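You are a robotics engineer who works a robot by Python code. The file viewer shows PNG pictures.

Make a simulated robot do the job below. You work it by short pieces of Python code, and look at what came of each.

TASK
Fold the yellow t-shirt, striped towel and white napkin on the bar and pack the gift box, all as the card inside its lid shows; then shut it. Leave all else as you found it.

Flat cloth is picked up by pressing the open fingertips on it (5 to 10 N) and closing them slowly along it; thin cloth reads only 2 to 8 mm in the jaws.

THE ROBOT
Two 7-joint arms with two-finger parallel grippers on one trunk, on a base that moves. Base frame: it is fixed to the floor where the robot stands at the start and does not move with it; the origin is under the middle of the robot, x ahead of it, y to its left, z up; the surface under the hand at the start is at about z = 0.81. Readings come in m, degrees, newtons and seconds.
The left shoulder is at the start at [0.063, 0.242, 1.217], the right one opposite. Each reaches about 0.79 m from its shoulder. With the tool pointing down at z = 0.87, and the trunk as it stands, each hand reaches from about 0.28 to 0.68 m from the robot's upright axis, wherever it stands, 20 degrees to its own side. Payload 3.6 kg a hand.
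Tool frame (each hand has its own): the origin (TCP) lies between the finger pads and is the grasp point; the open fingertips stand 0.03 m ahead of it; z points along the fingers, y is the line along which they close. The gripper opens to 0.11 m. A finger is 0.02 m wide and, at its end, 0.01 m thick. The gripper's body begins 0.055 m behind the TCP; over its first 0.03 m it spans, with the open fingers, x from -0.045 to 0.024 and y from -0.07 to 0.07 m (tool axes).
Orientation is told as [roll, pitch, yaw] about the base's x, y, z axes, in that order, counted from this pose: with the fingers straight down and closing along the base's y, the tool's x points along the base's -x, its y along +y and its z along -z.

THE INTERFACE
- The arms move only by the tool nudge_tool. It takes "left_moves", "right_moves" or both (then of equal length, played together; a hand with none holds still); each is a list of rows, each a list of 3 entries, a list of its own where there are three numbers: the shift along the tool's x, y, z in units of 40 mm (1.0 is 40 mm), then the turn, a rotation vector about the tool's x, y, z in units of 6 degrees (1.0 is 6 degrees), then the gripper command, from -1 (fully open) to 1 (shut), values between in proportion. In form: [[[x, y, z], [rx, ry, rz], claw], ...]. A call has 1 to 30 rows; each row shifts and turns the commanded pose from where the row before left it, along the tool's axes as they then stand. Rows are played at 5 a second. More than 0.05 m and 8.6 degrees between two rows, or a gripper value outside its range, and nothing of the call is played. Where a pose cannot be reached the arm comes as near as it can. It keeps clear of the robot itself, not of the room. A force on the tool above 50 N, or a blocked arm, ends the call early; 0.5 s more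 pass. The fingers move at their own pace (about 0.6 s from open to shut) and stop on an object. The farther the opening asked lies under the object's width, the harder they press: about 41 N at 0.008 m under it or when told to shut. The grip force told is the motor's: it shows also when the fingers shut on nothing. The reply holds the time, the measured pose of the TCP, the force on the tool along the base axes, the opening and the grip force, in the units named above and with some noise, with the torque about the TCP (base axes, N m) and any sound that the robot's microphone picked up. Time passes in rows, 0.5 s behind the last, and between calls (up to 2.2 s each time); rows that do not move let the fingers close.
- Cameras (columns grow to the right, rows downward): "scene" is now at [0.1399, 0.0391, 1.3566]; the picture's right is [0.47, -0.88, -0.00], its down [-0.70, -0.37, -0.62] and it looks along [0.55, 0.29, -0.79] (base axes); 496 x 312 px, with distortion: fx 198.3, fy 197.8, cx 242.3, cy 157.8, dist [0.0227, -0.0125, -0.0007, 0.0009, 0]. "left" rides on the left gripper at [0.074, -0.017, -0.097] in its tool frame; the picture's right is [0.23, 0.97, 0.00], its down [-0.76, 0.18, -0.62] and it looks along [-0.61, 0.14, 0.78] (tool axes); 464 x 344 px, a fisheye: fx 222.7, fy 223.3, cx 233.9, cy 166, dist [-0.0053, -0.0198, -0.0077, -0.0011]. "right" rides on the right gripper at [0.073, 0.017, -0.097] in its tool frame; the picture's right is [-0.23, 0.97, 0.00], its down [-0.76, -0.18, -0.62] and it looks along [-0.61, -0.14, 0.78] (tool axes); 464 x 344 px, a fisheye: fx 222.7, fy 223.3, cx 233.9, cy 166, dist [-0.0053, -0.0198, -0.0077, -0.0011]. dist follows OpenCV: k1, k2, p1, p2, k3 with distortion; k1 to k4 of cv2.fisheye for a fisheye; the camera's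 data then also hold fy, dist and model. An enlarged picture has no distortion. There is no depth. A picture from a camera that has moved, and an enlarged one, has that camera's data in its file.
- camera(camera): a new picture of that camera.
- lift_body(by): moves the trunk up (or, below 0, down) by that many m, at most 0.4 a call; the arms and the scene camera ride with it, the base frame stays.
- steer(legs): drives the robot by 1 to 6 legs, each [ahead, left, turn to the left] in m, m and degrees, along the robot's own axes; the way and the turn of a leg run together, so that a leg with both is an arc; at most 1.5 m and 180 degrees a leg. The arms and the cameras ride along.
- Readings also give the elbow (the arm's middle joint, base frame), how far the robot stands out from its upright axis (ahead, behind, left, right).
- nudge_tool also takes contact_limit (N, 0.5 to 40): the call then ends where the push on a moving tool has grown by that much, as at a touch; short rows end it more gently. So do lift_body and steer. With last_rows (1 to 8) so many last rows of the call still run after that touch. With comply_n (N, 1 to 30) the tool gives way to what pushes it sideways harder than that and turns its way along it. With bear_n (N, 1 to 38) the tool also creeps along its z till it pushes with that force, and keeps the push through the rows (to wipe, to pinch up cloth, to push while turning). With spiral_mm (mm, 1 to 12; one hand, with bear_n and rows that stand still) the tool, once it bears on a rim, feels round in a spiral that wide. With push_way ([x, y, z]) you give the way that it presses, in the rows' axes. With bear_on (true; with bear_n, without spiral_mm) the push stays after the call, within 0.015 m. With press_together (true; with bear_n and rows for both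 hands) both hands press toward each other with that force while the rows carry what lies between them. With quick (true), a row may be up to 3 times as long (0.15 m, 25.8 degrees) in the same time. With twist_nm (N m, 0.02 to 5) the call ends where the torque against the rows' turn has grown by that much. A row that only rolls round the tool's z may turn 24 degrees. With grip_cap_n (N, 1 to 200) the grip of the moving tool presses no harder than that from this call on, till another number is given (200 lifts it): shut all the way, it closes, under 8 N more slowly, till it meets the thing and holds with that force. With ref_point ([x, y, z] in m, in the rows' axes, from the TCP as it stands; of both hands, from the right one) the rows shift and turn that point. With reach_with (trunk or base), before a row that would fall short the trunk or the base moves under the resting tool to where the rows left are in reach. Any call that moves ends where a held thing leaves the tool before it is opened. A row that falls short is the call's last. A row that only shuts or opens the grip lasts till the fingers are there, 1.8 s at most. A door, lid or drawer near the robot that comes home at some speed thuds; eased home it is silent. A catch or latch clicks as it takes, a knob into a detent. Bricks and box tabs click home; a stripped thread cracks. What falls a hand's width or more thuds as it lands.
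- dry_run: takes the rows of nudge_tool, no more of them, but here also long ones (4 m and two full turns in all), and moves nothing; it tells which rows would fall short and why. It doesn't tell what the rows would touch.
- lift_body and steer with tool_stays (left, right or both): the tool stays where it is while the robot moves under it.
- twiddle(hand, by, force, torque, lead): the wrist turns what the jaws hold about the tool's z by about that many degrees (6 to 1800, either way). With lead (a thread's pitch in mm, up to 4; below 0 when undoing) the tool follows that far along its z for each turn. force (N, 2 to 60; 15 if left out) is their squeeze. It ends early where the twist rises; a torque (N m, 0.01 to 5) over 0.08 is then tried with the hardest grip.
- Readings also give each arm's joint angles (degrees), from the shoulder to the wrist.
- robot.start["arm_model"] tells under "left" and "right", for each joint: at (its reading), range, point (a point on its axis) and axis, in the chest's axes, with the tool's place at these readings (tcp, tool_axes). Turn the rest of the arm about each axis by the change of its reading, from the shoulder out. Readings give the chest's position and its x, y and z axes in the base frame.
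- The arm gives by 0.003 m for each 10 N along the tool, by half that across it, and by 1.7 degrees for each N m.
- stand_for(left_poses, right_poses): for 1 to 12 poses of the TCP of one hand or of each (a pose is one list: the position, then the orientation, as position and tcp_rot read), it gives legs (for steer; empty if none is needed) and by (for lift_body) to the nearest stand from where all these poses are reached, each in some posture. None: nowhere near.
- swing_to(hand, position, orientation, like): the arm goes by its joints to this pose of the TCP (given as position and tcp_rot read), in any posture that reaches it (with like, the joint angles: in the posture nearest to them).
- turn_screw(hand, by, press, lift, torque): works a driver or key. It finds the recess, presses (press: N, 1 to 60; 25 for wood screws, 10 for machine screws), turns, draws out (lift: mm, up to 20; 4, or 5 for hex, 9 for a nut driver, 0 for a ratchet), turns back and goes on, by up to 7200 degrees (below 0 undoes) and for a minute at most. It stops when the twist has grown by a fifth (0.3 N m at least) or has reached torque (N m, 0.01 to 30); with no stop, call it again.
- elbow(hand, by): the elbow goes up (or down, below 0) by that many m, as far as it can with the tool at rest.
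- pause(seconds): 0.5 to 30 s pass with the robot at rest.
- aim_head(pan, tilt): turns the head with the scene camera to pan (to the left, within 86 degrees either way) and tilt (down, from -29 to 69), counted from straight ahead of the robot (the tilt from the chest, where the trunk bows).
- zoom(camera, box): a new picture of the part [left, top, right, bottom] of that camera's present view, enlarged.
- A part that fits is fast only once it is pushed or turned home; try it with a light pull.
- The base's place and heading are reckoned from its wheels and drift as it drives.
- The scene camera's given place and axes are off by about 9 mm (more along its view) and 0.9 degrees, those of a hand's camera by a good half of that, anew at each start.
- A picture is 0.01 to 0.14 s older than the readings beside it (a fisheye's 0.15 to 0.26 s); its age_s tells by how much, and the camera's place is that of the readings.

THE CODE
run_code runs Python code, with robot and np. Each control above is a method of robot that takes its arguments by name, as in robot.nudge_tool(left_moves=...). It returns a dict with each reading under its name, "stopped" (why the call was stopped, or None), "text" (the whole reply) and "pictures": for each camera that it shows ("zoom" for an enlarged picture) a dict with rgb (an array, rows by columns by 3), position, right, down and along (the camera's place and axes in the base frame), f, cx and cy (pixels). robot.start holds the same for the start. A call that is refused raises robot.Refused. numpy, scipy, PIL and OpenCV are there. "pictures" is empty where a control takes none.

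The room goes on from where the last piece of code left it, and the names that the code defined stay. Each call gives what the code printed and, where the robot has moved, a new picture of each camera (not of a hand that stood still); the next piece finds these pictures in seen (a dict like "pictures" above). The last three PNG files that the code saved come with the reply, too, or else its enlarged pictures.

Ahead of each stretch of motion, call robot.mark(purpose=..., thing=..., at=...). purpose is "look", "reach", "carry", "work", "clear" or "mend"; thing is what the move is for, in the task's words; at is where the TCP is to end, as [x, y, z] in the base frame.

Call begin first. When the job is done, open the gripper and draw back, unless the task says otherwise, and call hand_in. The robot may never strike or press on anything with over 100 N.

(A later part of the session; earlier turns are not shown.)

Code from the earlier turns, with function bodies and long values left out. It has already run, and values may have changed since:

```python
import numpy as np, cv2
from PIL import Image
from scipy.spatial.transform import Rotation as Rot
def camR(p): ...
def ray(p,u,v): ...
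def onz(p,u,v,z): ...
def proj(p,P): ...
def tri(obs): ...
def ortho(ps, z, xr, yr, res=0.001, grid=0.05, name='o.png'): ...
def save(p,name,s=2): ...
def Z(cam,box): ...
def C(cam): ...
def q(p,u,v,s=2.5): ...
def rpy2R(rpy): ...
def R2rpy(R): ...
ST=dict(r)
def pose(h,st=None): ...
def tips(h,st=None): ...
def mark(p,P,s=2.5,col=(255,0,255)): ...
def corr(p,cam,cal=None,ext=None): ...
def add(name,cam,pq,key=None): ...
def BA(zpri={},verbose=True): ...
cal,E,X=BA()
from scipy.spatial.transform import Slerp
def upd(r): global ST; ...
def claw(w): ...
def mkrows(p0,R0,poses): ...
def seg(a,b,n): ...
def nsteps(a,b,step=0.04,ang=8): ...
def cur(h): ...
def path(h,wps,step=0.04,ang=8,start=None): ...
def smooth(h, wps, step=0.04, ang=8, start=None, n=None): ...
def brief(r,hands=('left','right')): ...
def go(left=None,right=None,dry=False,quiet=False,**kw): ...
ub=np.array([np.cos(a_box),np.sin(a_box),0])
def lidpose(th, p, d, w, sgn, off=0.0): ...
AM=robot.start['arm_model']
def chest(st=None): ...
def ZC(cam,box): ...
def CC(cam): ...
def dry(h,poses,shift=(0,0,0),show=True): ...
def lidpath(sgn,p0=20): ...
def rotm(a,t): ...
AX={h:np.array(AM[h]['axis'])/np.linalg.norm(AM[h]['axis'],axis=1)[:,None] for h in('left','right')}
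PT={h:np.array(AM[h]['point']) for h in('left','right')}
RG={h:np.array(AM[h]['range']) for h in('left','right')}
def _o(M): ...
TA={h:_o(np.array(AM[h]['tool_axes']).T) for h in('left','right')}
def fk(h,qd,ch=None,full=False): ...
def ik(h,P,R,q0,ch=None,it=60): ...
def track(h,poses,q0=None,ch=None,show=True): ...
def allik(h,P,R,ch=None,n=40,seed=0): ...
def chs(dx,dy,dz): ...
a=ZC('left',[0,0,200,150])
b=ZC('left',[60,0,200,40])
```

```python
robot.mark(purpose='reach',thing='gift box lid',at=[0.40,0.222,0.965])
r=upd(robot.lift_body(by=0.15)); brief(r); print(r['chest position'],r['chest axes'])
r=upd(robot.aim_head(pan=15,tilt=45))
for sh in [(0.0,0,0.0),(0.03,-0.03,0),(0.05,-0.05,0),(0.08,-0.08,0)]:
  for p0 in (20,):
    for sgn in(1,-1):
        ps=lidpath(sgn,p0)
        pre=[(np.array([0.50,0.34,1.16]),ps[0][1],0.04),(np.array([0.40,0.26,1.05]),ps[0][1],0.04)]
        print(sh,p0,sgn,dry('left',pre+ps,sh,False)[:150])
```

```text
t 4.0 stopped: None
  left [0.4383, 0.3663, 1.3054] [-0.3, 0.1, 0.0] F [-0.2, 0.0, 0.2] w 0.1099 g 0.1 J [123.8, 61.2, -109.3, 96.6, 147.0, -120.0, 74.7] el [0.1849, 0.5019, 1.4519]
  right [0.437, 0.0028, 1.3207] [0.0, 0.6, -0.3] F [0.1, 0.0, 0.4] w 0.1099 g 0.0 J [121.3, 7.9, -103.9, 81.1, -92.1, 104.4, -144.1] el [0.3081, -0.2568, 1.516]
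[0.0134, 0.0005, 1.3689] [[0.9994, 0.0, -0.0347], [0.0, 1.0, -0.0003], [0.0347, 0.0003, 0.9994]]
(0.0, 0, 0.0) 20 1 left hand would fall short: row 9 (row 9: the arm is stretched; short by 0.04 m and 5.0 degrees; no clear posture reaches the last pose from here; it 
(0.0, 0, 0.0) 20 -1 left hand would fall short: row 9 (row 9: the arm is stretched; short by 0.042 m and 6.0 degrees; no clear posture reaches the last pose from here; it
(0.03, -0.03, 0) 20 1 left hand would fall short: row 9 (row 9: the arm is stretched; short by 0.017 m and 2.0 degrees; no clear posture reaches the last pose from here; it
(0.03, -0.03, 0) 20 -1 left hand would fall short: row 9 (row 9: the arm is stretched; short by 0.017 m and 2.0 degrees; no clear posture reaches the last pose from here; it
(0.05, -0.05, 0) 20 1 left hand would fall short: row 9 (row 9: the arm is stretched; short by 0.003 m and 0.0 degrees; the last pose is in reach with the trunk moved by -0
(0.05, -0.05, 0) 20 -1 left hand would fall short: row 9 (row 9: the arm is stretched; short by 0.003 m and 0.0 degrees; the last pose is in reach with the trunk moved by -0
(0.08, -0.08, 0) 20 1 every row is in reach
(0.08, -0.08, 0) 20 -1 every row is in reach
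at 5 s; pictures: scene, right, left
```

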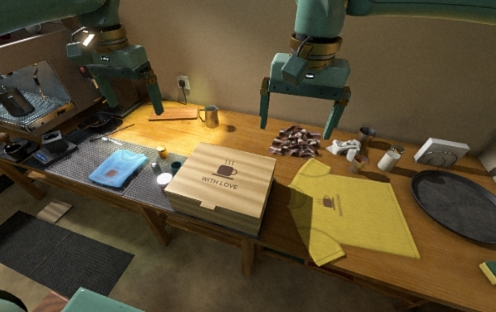

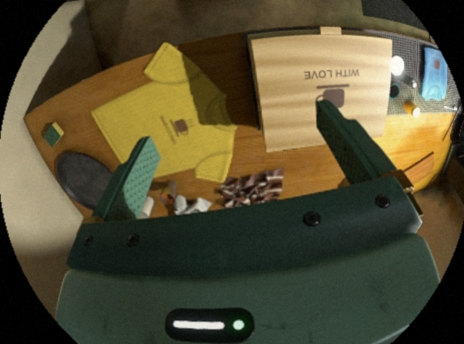

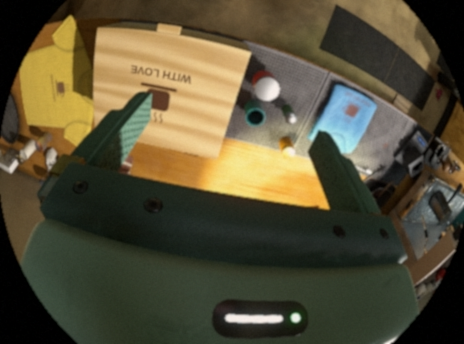

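```python
S2=C('scene');R2=C('right');L2=C('left')
z_tow=Z('scene',[262,115,345,167]); z_nap=Z('scene',[322,120,405,172]); z_it=Z('scene',[125,140,208,195])
save(z_tow,'a.png',2.5);save(z_nap,'b.png',2.5);save(z_it,'c.png',2.5)
z_sh=Z('scene',[280,150,440,275]); z_left=Z('scene',[0,80,200,220]); z_right=Z('scene',[380,120,496,280])
zr_sh=Z('right',[80,30,250,200]); zl_it=Z('left',[235,60,315,165]); zr_tow=Z('right',[205,150,295,220]);zr_nap=Z('right',[130,170,220,225])
```

```text
at 5 s; pictures: a.png, b.png, c.png
```

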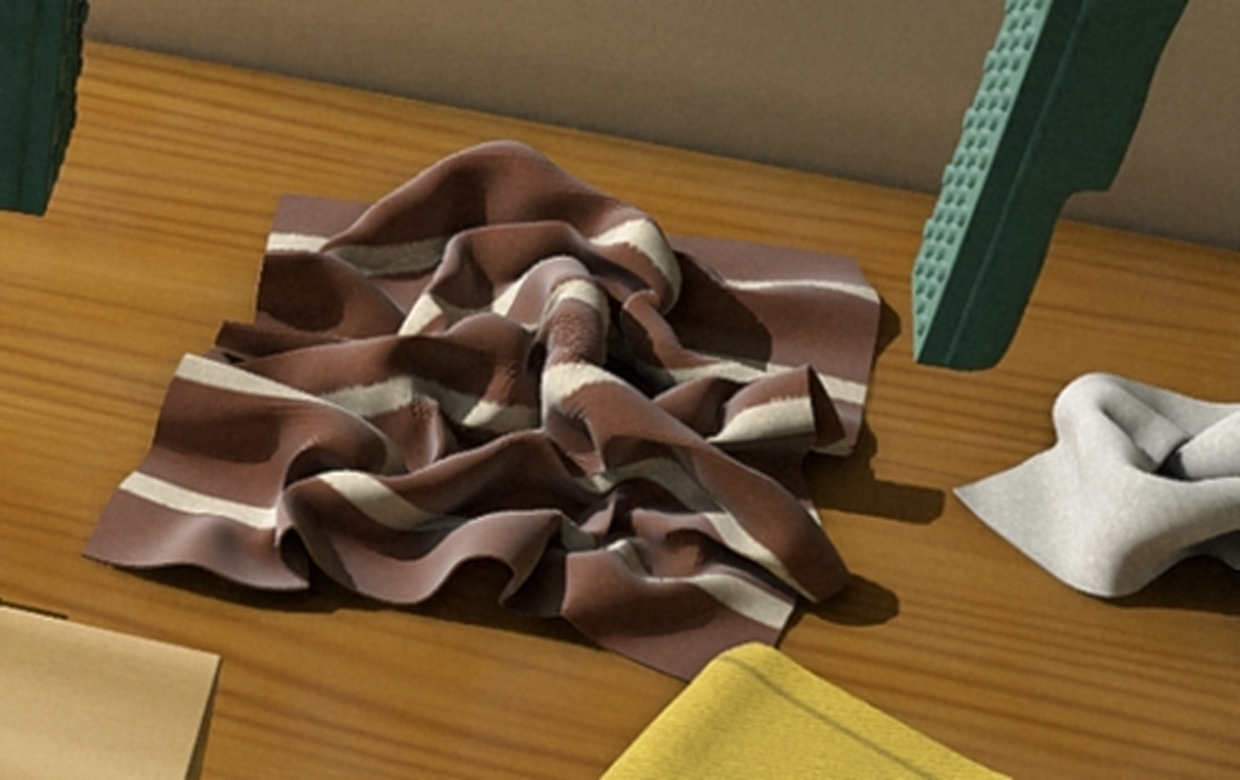

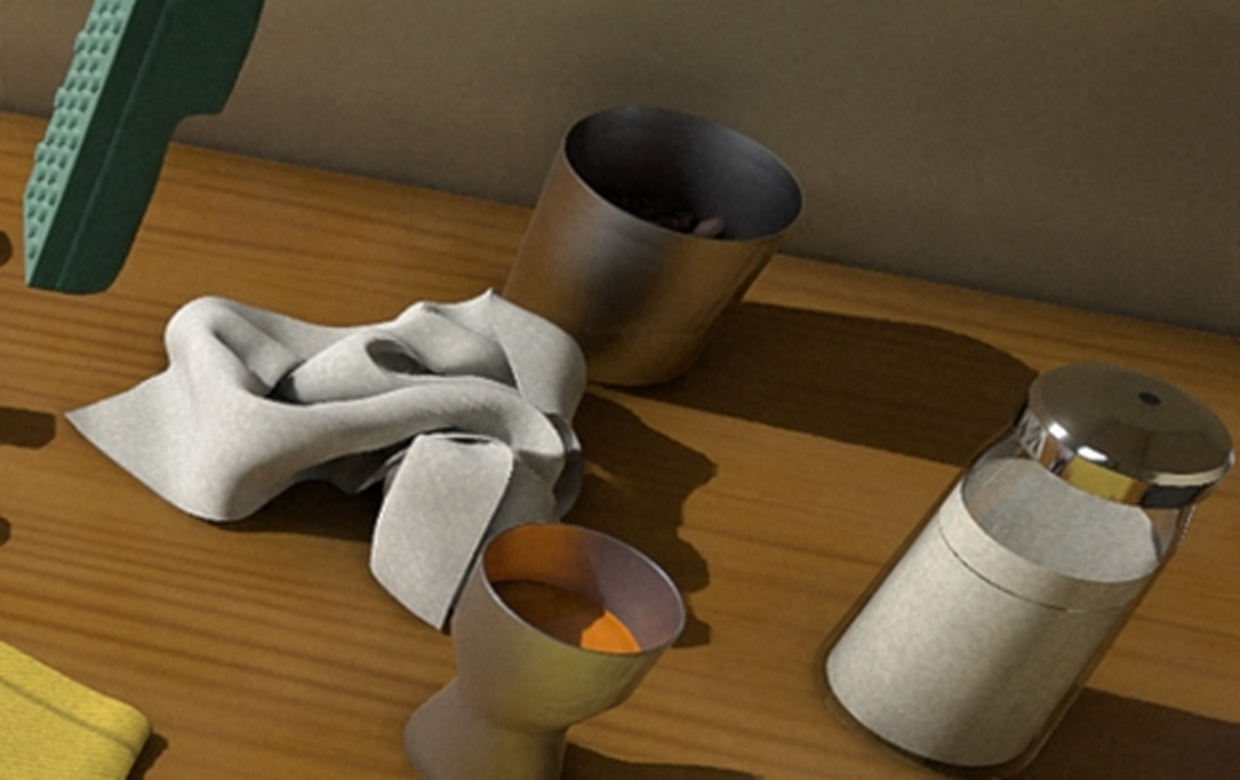

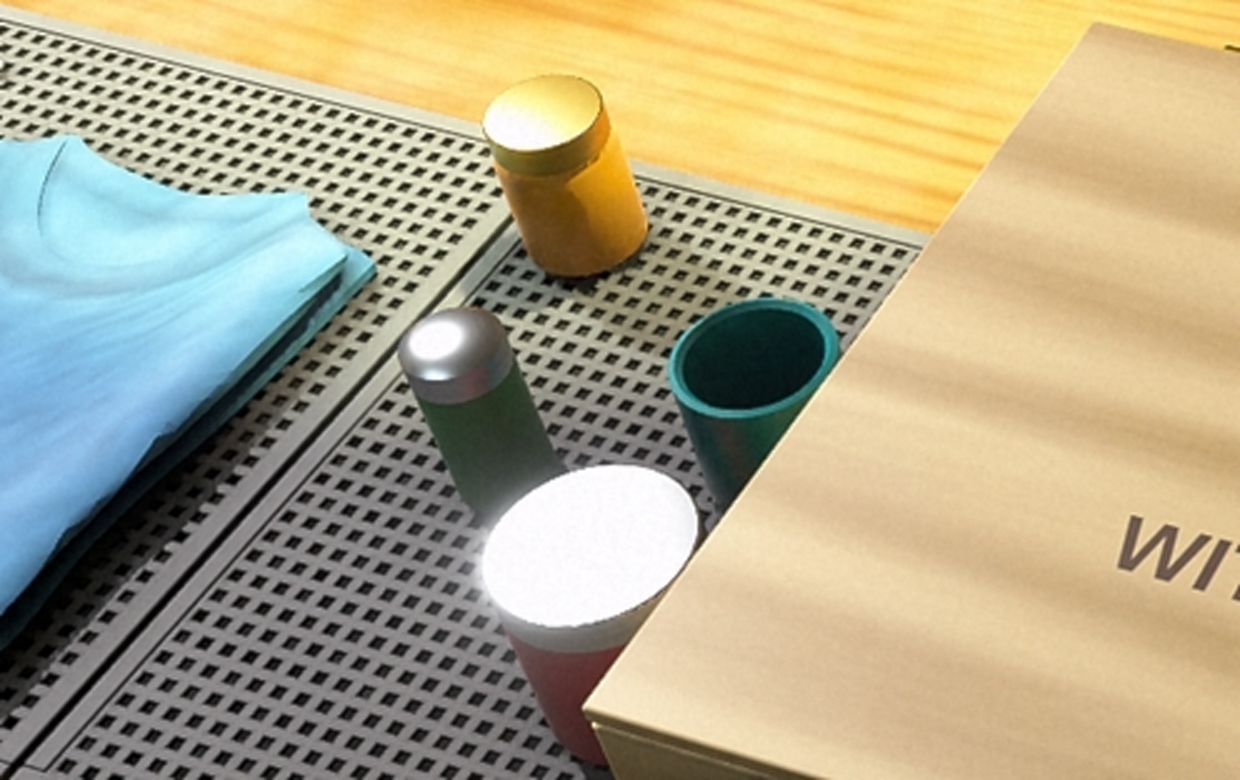

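```python
sgn=1
pre=lidpose(0,20,-0.025,0.04,sgn,off=-0.008)
Rm=Slerp([0,1],Rot.from_matrix([pose('left')[1],pre[1]]))(0.7).as_matrix()
P=smooth('left',[(np.array([0.43,0.29,1.14]),Rm,0.06),(np.array([0.38,0.235,1.03]),pre[1],0.04),pre],step=0.035,ang=7.5)
print(len(P)); t=dry('left',P)
if 'every row' in t:
    robot.mark(purpose='reach',thing='gift box lid tab',at=list(map(float,pre[0])))
    r=go(left=P)
    print(pre[0],R2rpy(pre[1]))
```

```text
18
every row is in reach
t 9.6 stopped: None
  left [0.3636, 0.2237, 0.9616] [70.2, -0.1, -93.1] F [0.4, 0.4, 1.0] w 0.0399 g 0.1 J [54.0, 47.0, -125.3, 114.5, -12.3, -99.6, 65.5] el [0.2029, 0.4538, 1.2131]
  > left joints allow a turn about the tool's z of: [250.0, -280.0]
[0.3641 0.2242 0.9615] [ 70.     0.   -93.05]
at 10 s; pictures: scene, left
```

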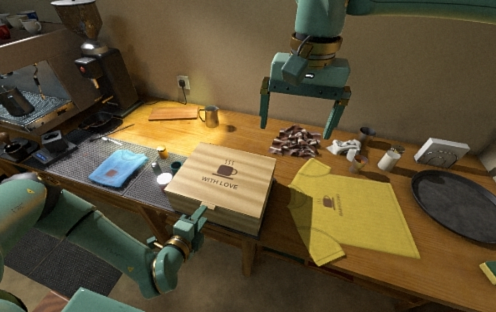

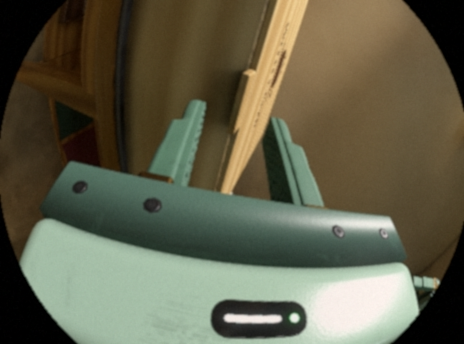

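```python
a=ZC('left',[170,40,310,200])
PP=[X[k] for k in('tabFL','tabFR','tabBL','tabBR','FR')]
Image.fromarray(mark(a,np.vstack([PP,tips('left')]))).save('a.png')
b=ZC('scene',[170,185,253,237])
Image.fromarray(mark(b,np.vstack([PP,tips('left')]))).save('b.png')
```

```text
at 10 s; pictures: a.png, b.png
```

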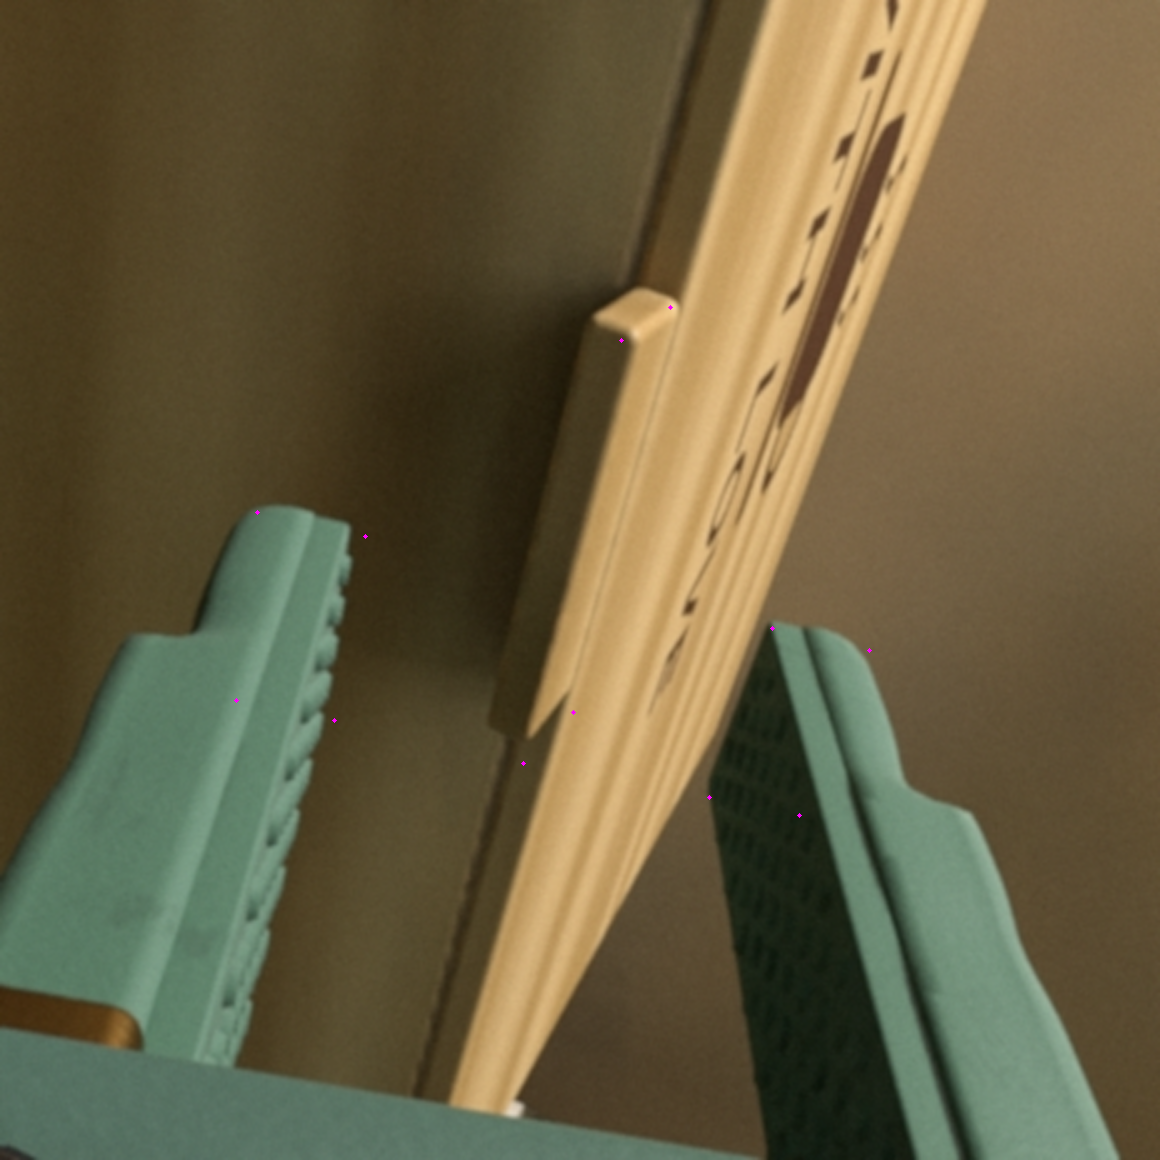

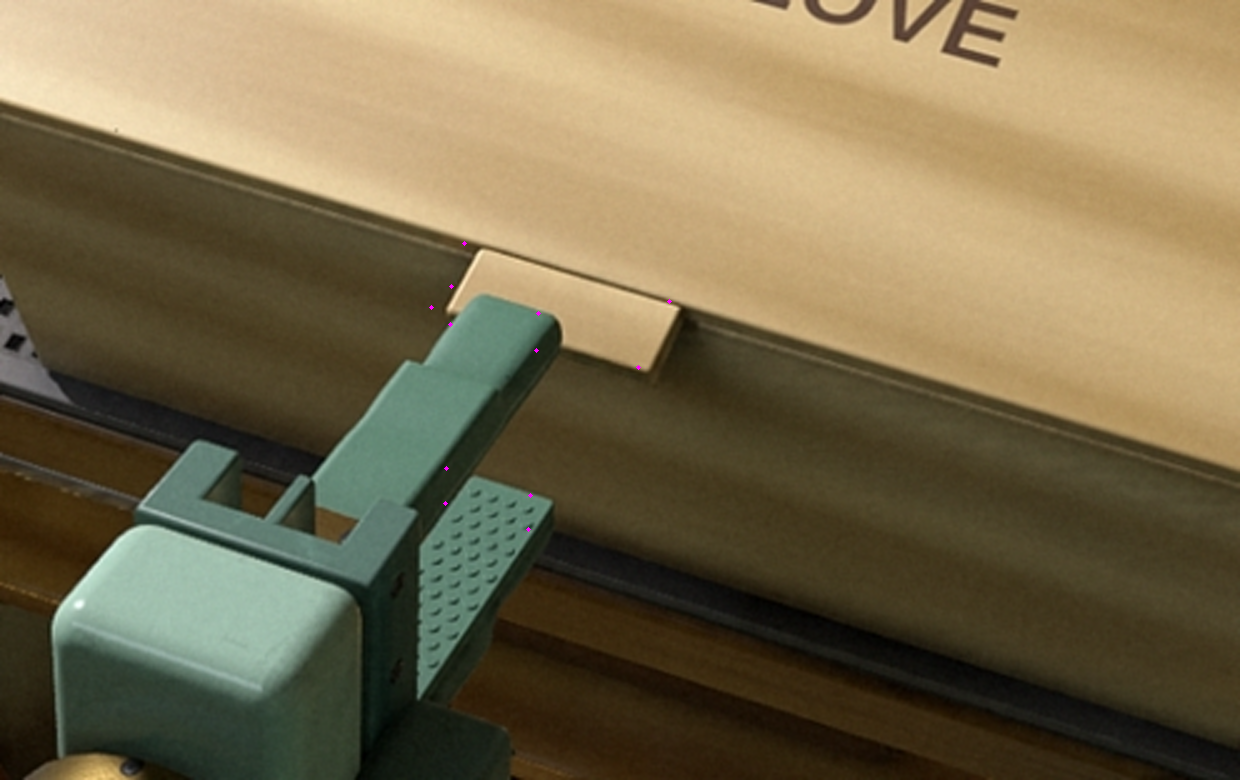

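```python
robot.mark(purpose='work',thing='gift box lid',at=list(map(float,lidpose(12,20,0.02,0.04,sgn)[0])))
P=path('left',[lidpose(0,20,0.015,0.04,sgn,off=-0.008),lidpose(2,20,0.014,0.04,sgn)],step=0.012)+[lidpose(t,20,d,0.04,sgn) for t,d in((4,0.015),(6,0.017),(9,0.02),(12,0.022))]
r=go(left=P,contact_limit=14)
```

```text
t 14.5 stopped: None
  left [0.4204, 0.2208, 1.0231] [69.9, -0.1, -93.1] F [-0.4, -0.1, -0.8] w 0.0403 g 0.5 J [66.1, 49.7, -123.3, 120.2, -4.6, -92.2, 57.0] el [0.2231, 0.4641, 1.2589]
  > left joints allow a turn about the tool's z of: [250.0, -260.0]
at 15 s; pictures: scene, left
```

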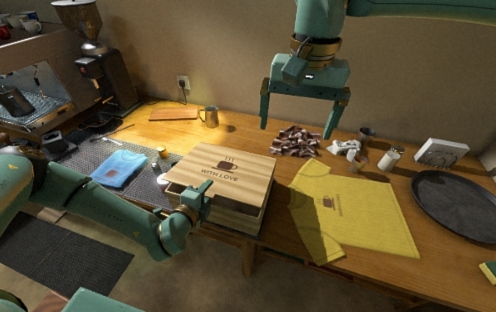

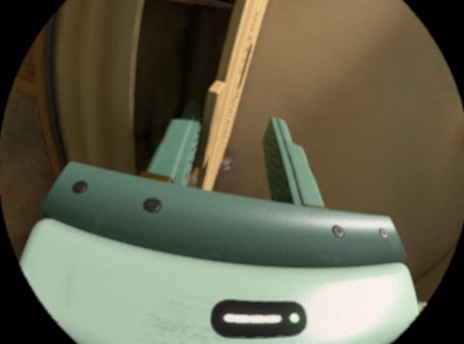

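```python
def lp(t): return lidpose(t,np.interp(t,[0,12,30,60,88,105,120],[20,20,24,33,45,51,55]),np.interp(t,[0,12,30,88,105,120],[0.015,0.022,0.028,0.028,0.022,0.016]),0.04,sgn)
P=[lp(t) for t in np.linspace(12,87,14)[1:]]
t=dry('left',P+[lp(t) for t in(92,96,100,105,110,115)])
robot.mark(purpose='work',thing='gift box lid',at=list(map(float,lp(100)[0])))
r=go(left=P)
```

```text
left hand would fall short: row 17, 18, 19 (row 17: the arm is stretched; short by 0.022 m and 1.0 degrees; no clear posture reaches the last pose from here; it does with the base 0.2 m ahead and 0.0 to the left; with reach_with the robot looks for a place from which the rows are in reach)
t 17.6 stopped: None
  left [0.6939, 0.2049, 1.2383] [45.5, 0.1, -93.3] F [-0.1, -0.2, 0.6] w 0.0399 g 0.0 J [104.6, 28.0, -112.9, 69.6, 84.8, -51.7, -23.8] el [0.3161, 0.364, 1.421]
  > left joints allow a turn about the tool's z of: [140.0, -190.0]
at 18 s; pictures: scene, left
```

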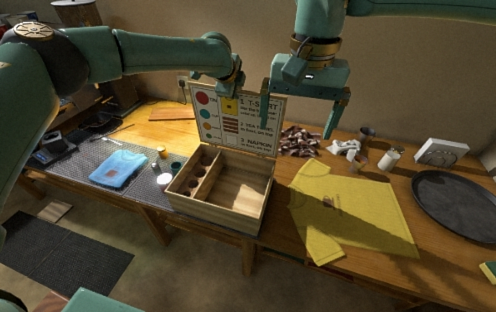

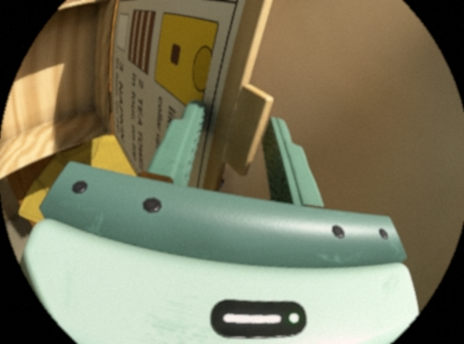

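```python
def lp(t): return lidpose(t,np.interp(t,[0,12,30,60,88,100,110,120],[20,20,24,33,45,47,43,38]),np.interp(t,[0,12,30,88,100,110,120],[0.015,0.022,0.028,0.028,0.022,0.012,0.005]),0.04,sgn)
P=[lp(t) for t in np.arange(89,102,2)]
t=dry('left',P+[lp(t) for t in(105,110,115)])
r=go(left=P,contact_limit=3)
```

```text
left hand would fall short: row 8, 9, 10 (row 8: the arm is stretched; short by 0.009 m and 1.0 degrees; no clear posture reaches the last pose from here; it does with the base 0.1 m ahead and 0.0 to the left; with reach_with the robot looks for a place from which the rows are in reach)
t 21.3 stopped: None
  left [0.7577, 0.205, 1.2344] [43.4, 0.1, -92.6] F [0.6, -0.5, 0.5] w 0.0403 g 0.1 J [95.2, 10.8, -102.1, 29.3, 101.0, -53.4, -54.4] el [0.3438, 0.2718, 1.3809]
  > left joints allow a turn about the tool's z of: [110.0, -230.0]
at 21 s; pictures: scene, left
```

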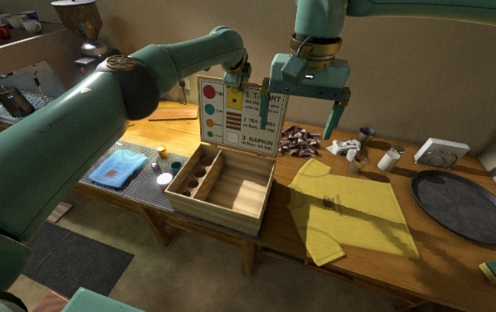

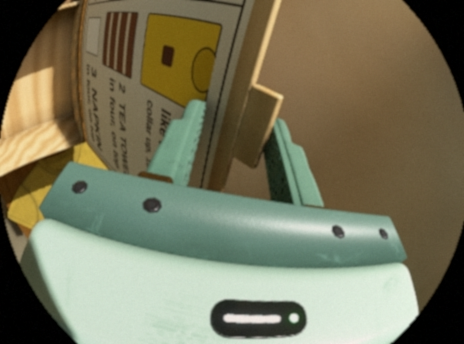

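```python
p,R,w=cur('left')
robot.mark(purpose='clear',thing='gift box lid',at=[0.52,0.38,1.22])
P=seg((p,R,0.04),(p+R[:,2]*0.002,R,0.07),5)
r=go(left=P)
a=ZC('scene',[175,65,305,170]); save(a,'a.png',2.5)
```

```text
t 23.5 stopped: None
  left [0.7594, 0.2047, 1.2336] [43.2, 0.1, -92.7] F [0.2, -0.4, 0.2] w 0.07 g 0.0 J [94.7, 9.5, -101.2, 26.5, 101.8, -53.8, -56.3] el [0.3439, 0.265, 1.379]
  > left joints allow a turn about the tool's z of: [110.0, -230.0]
at 24 s; pictures: scene, left, a.png
```

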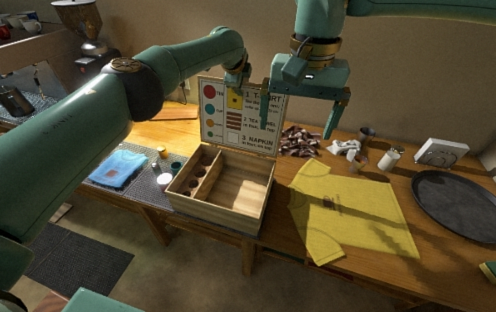

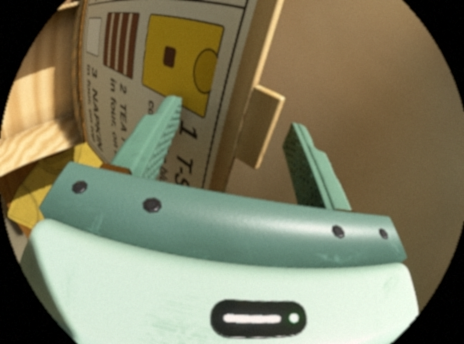

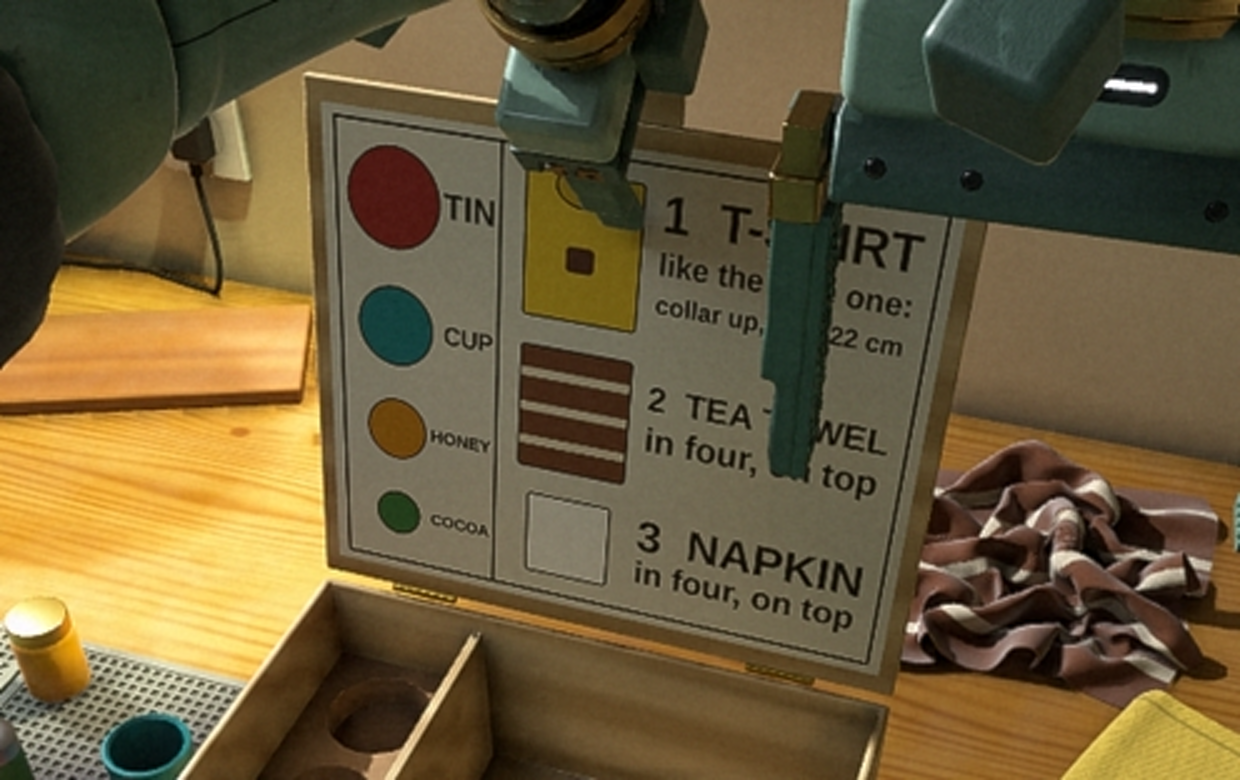

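```python
p,R,w=cur('left')
Rd=rpy2R([0,0,0])
def mixR(A,B,t): return Slerp([0,1],Rot.from_matrix([A,B]))(t).as_matrix()
P=smooth('left',[(p-R[:,2]*0.04-ub*0.02,R,0.08),(np.array([0.60,0.27,1.24]),mixR(R,Rd,0.15),0.09)])
dry('left',P+[(np.array([0.52,0.42,1.12]),Rd,0.1)])
r=go(left=P)
a=ZC('scene',[175,65,305,170]); save(a,'a.png',2.5)
b=ZC('left',[100,60,260,220]); Image.fromarray(np.rot90(cv2.resize(b['rgb'],None,fx=2,fy=2,interpolation=cv2.INTER_CUBIC))).save('b.png')
```

```text
every row is in reach
t 25.2 stopped: None
  left [0.6002, 0.2697, 1.2394] [38.0, -4.4, -79.5] F [0.3, -0.6, 0.2] w 0.0899 g 0.1 J [114.7, 43.6, -119.2, 94.5, 87.9, -64.2, -0.6] el [0.2619, 0.4379, 1.45]
  > left joints allow a turn about the tool's z of: [170.0, -170.0]
at 25 s; pictures: scene, left, a.png, b.png
```

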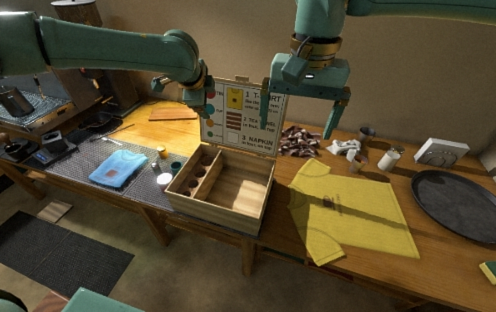

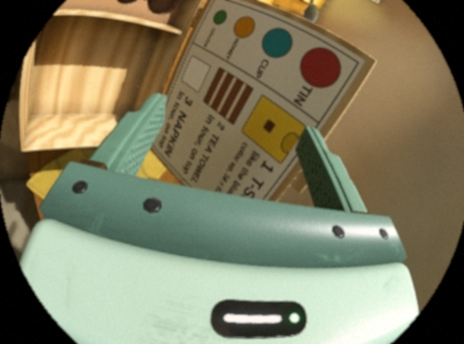

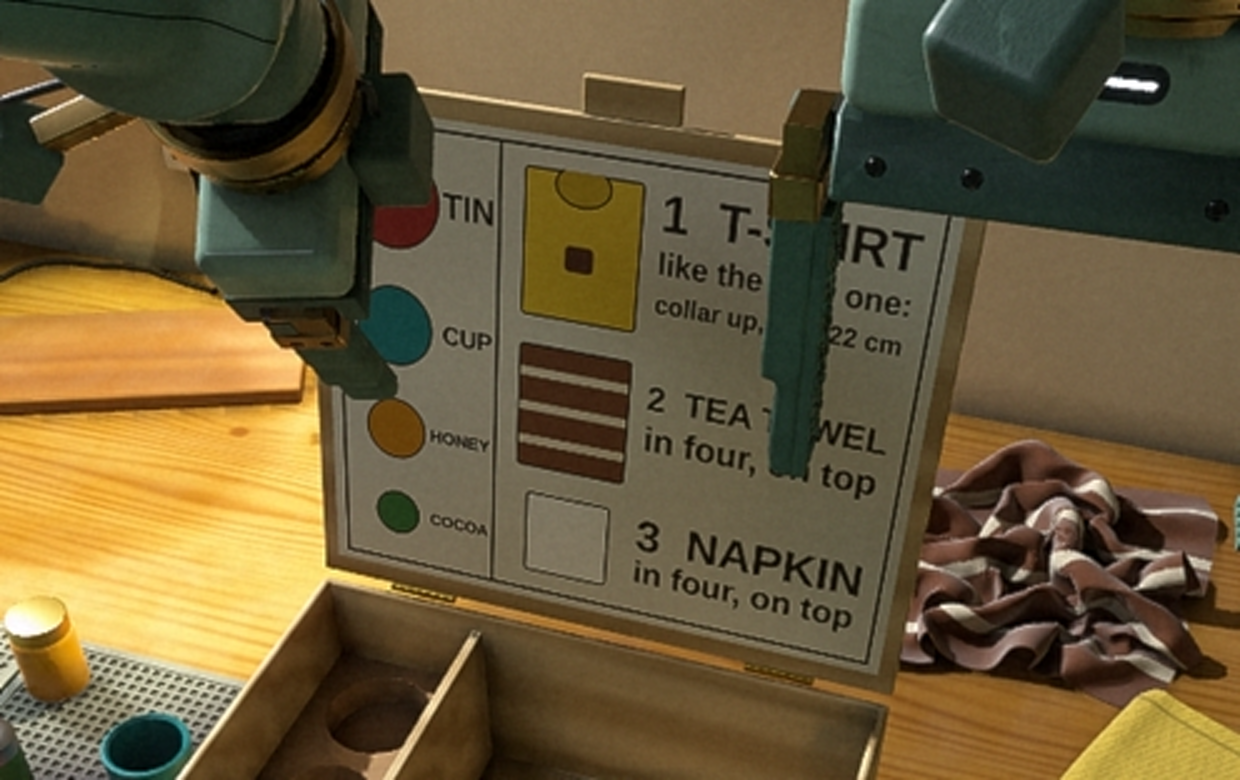

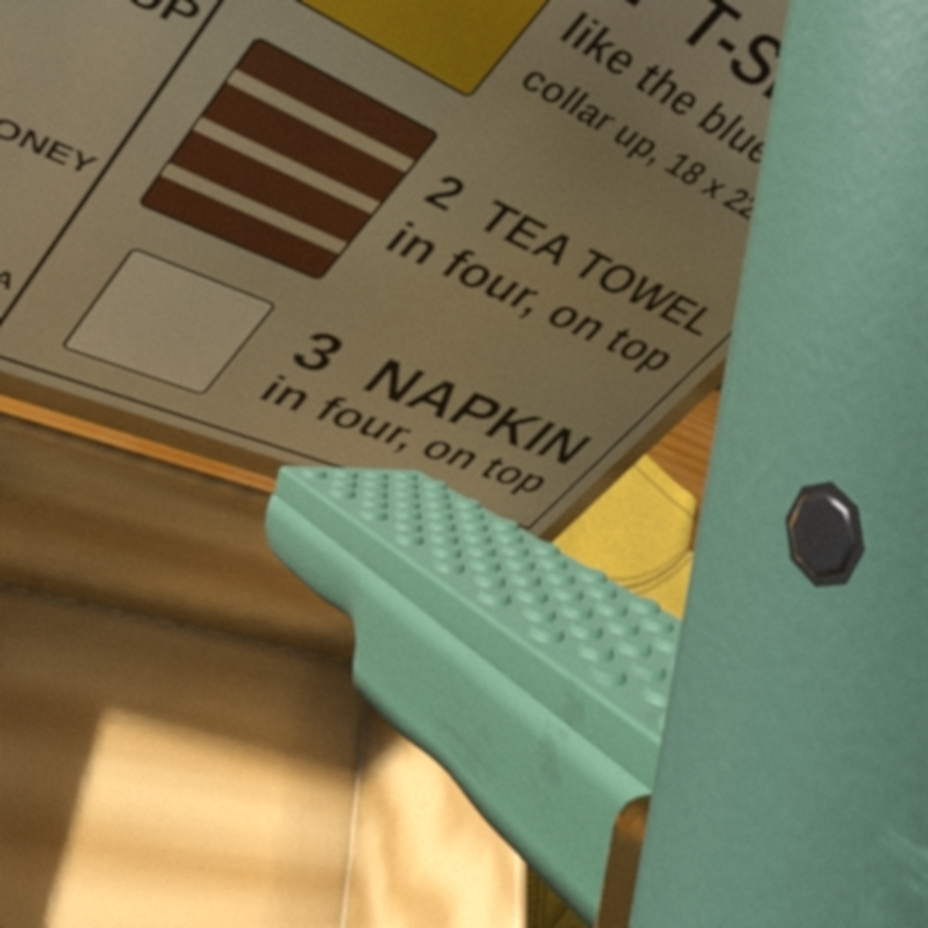

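```python
zb_s=Z('scene',[160,135,285,235]); save(zb_s,'a.png',2.5)
zb_r=Z('right',[245,25,400,165]); save(zb_r,'b.png',2.5)
zbl=Z('scene',[80,140,163,195]); save(zbl,'c.png',2.5)
```

```text
at 25 s; pictures: a.png, b.png, c.png
```

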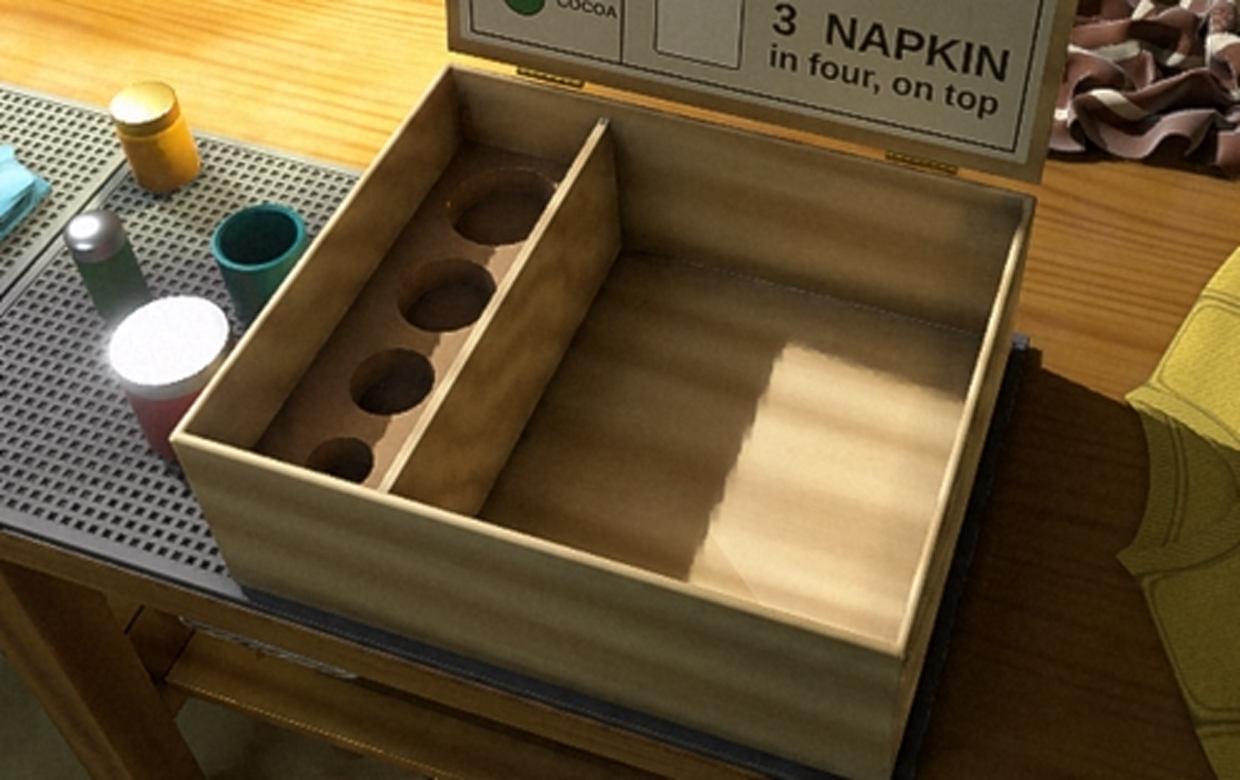

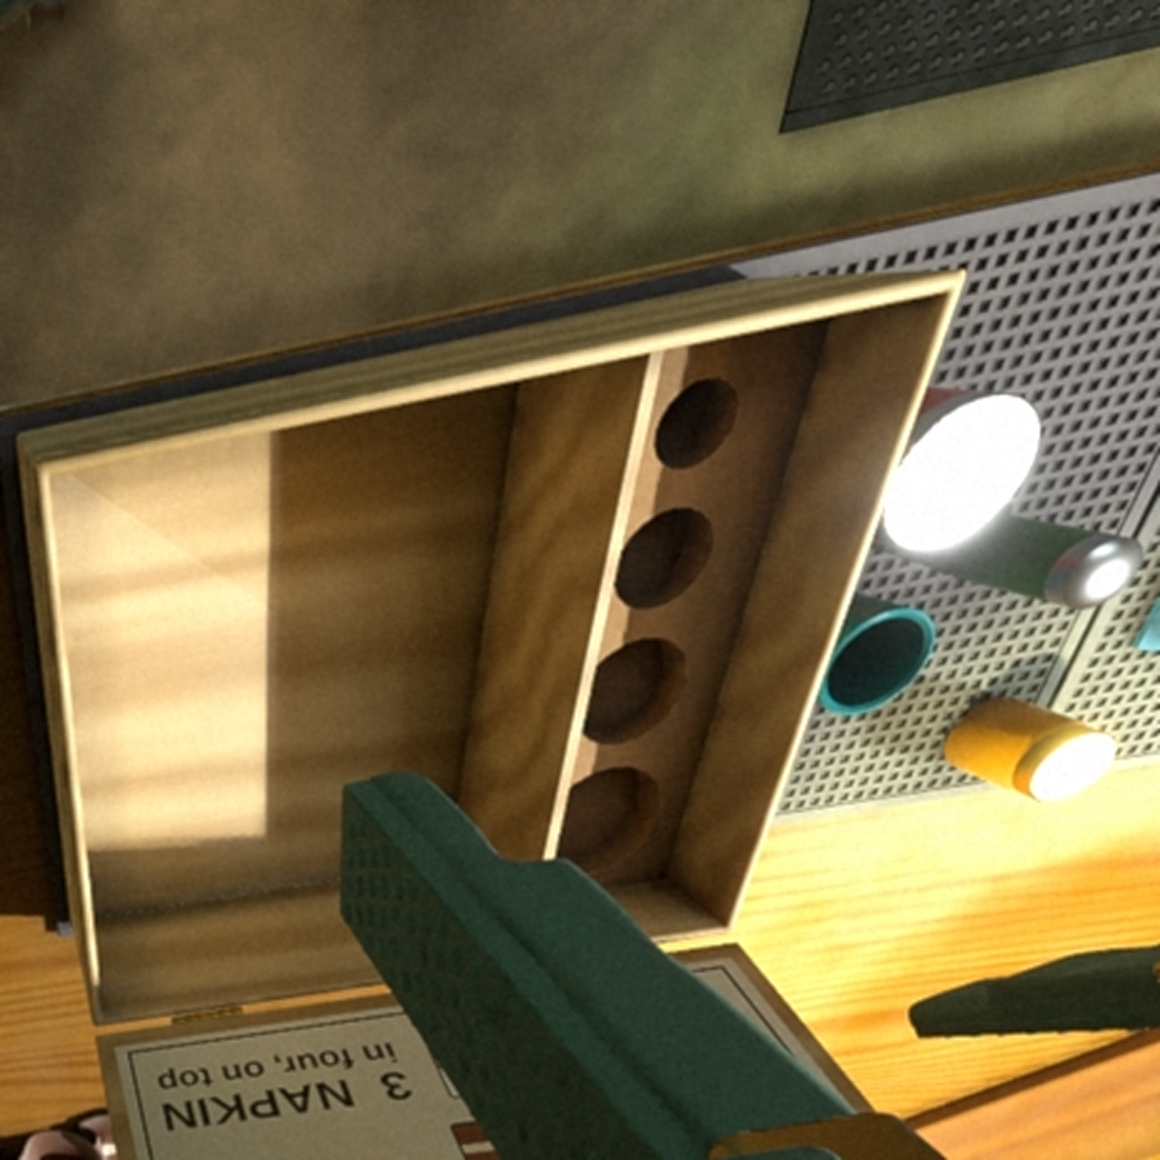

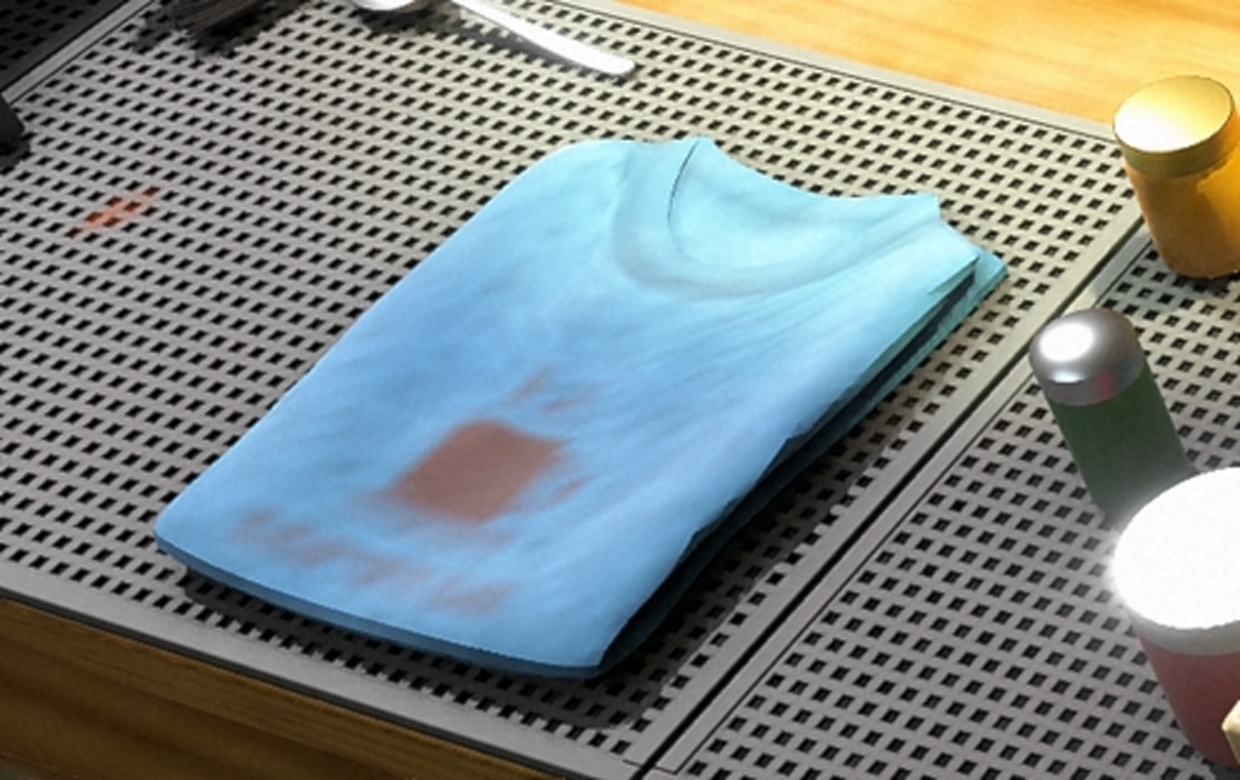

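```python
tgt=(np.array([0.53,0.43,1.07]),rpy2R([0,0,-25]),0.09)
P=smooth('left',[(np.array([0.55,0.37,1.18]),mixR(pose('left')[1],tgt[1],0.6),0.09),tgt],step=0.035,ang=7.5)
t=dry('left',P)
robot.mark(purpose='reach',thing='tin',at=[0.53,0.45,0.91])
r=go(left=P)
la=Z('left',[90,20,250,180]); lb=Z('left',[200,50,360,200])
save(la,'a.png',2.5);save(lb,'b.png',2.5)
```

```text
every row is in reach
t 27.7 stopped: None
  left [0.5288, 0.4305, 1.0694] [-0.4, -0.1, -25.0] F [0.1, 0.1, 0.4] w 0.0899 g 0.0 J [95.1, 47.8, -120.2, 62.9, 128.3, -78.7, 8.3] el [0.261, 0.4559, 1.368]
  > left joints allow a turn about the tool's z of: [190.0, -170.0]
at 28 s; pictures: scene, left, a.png, b.png
```

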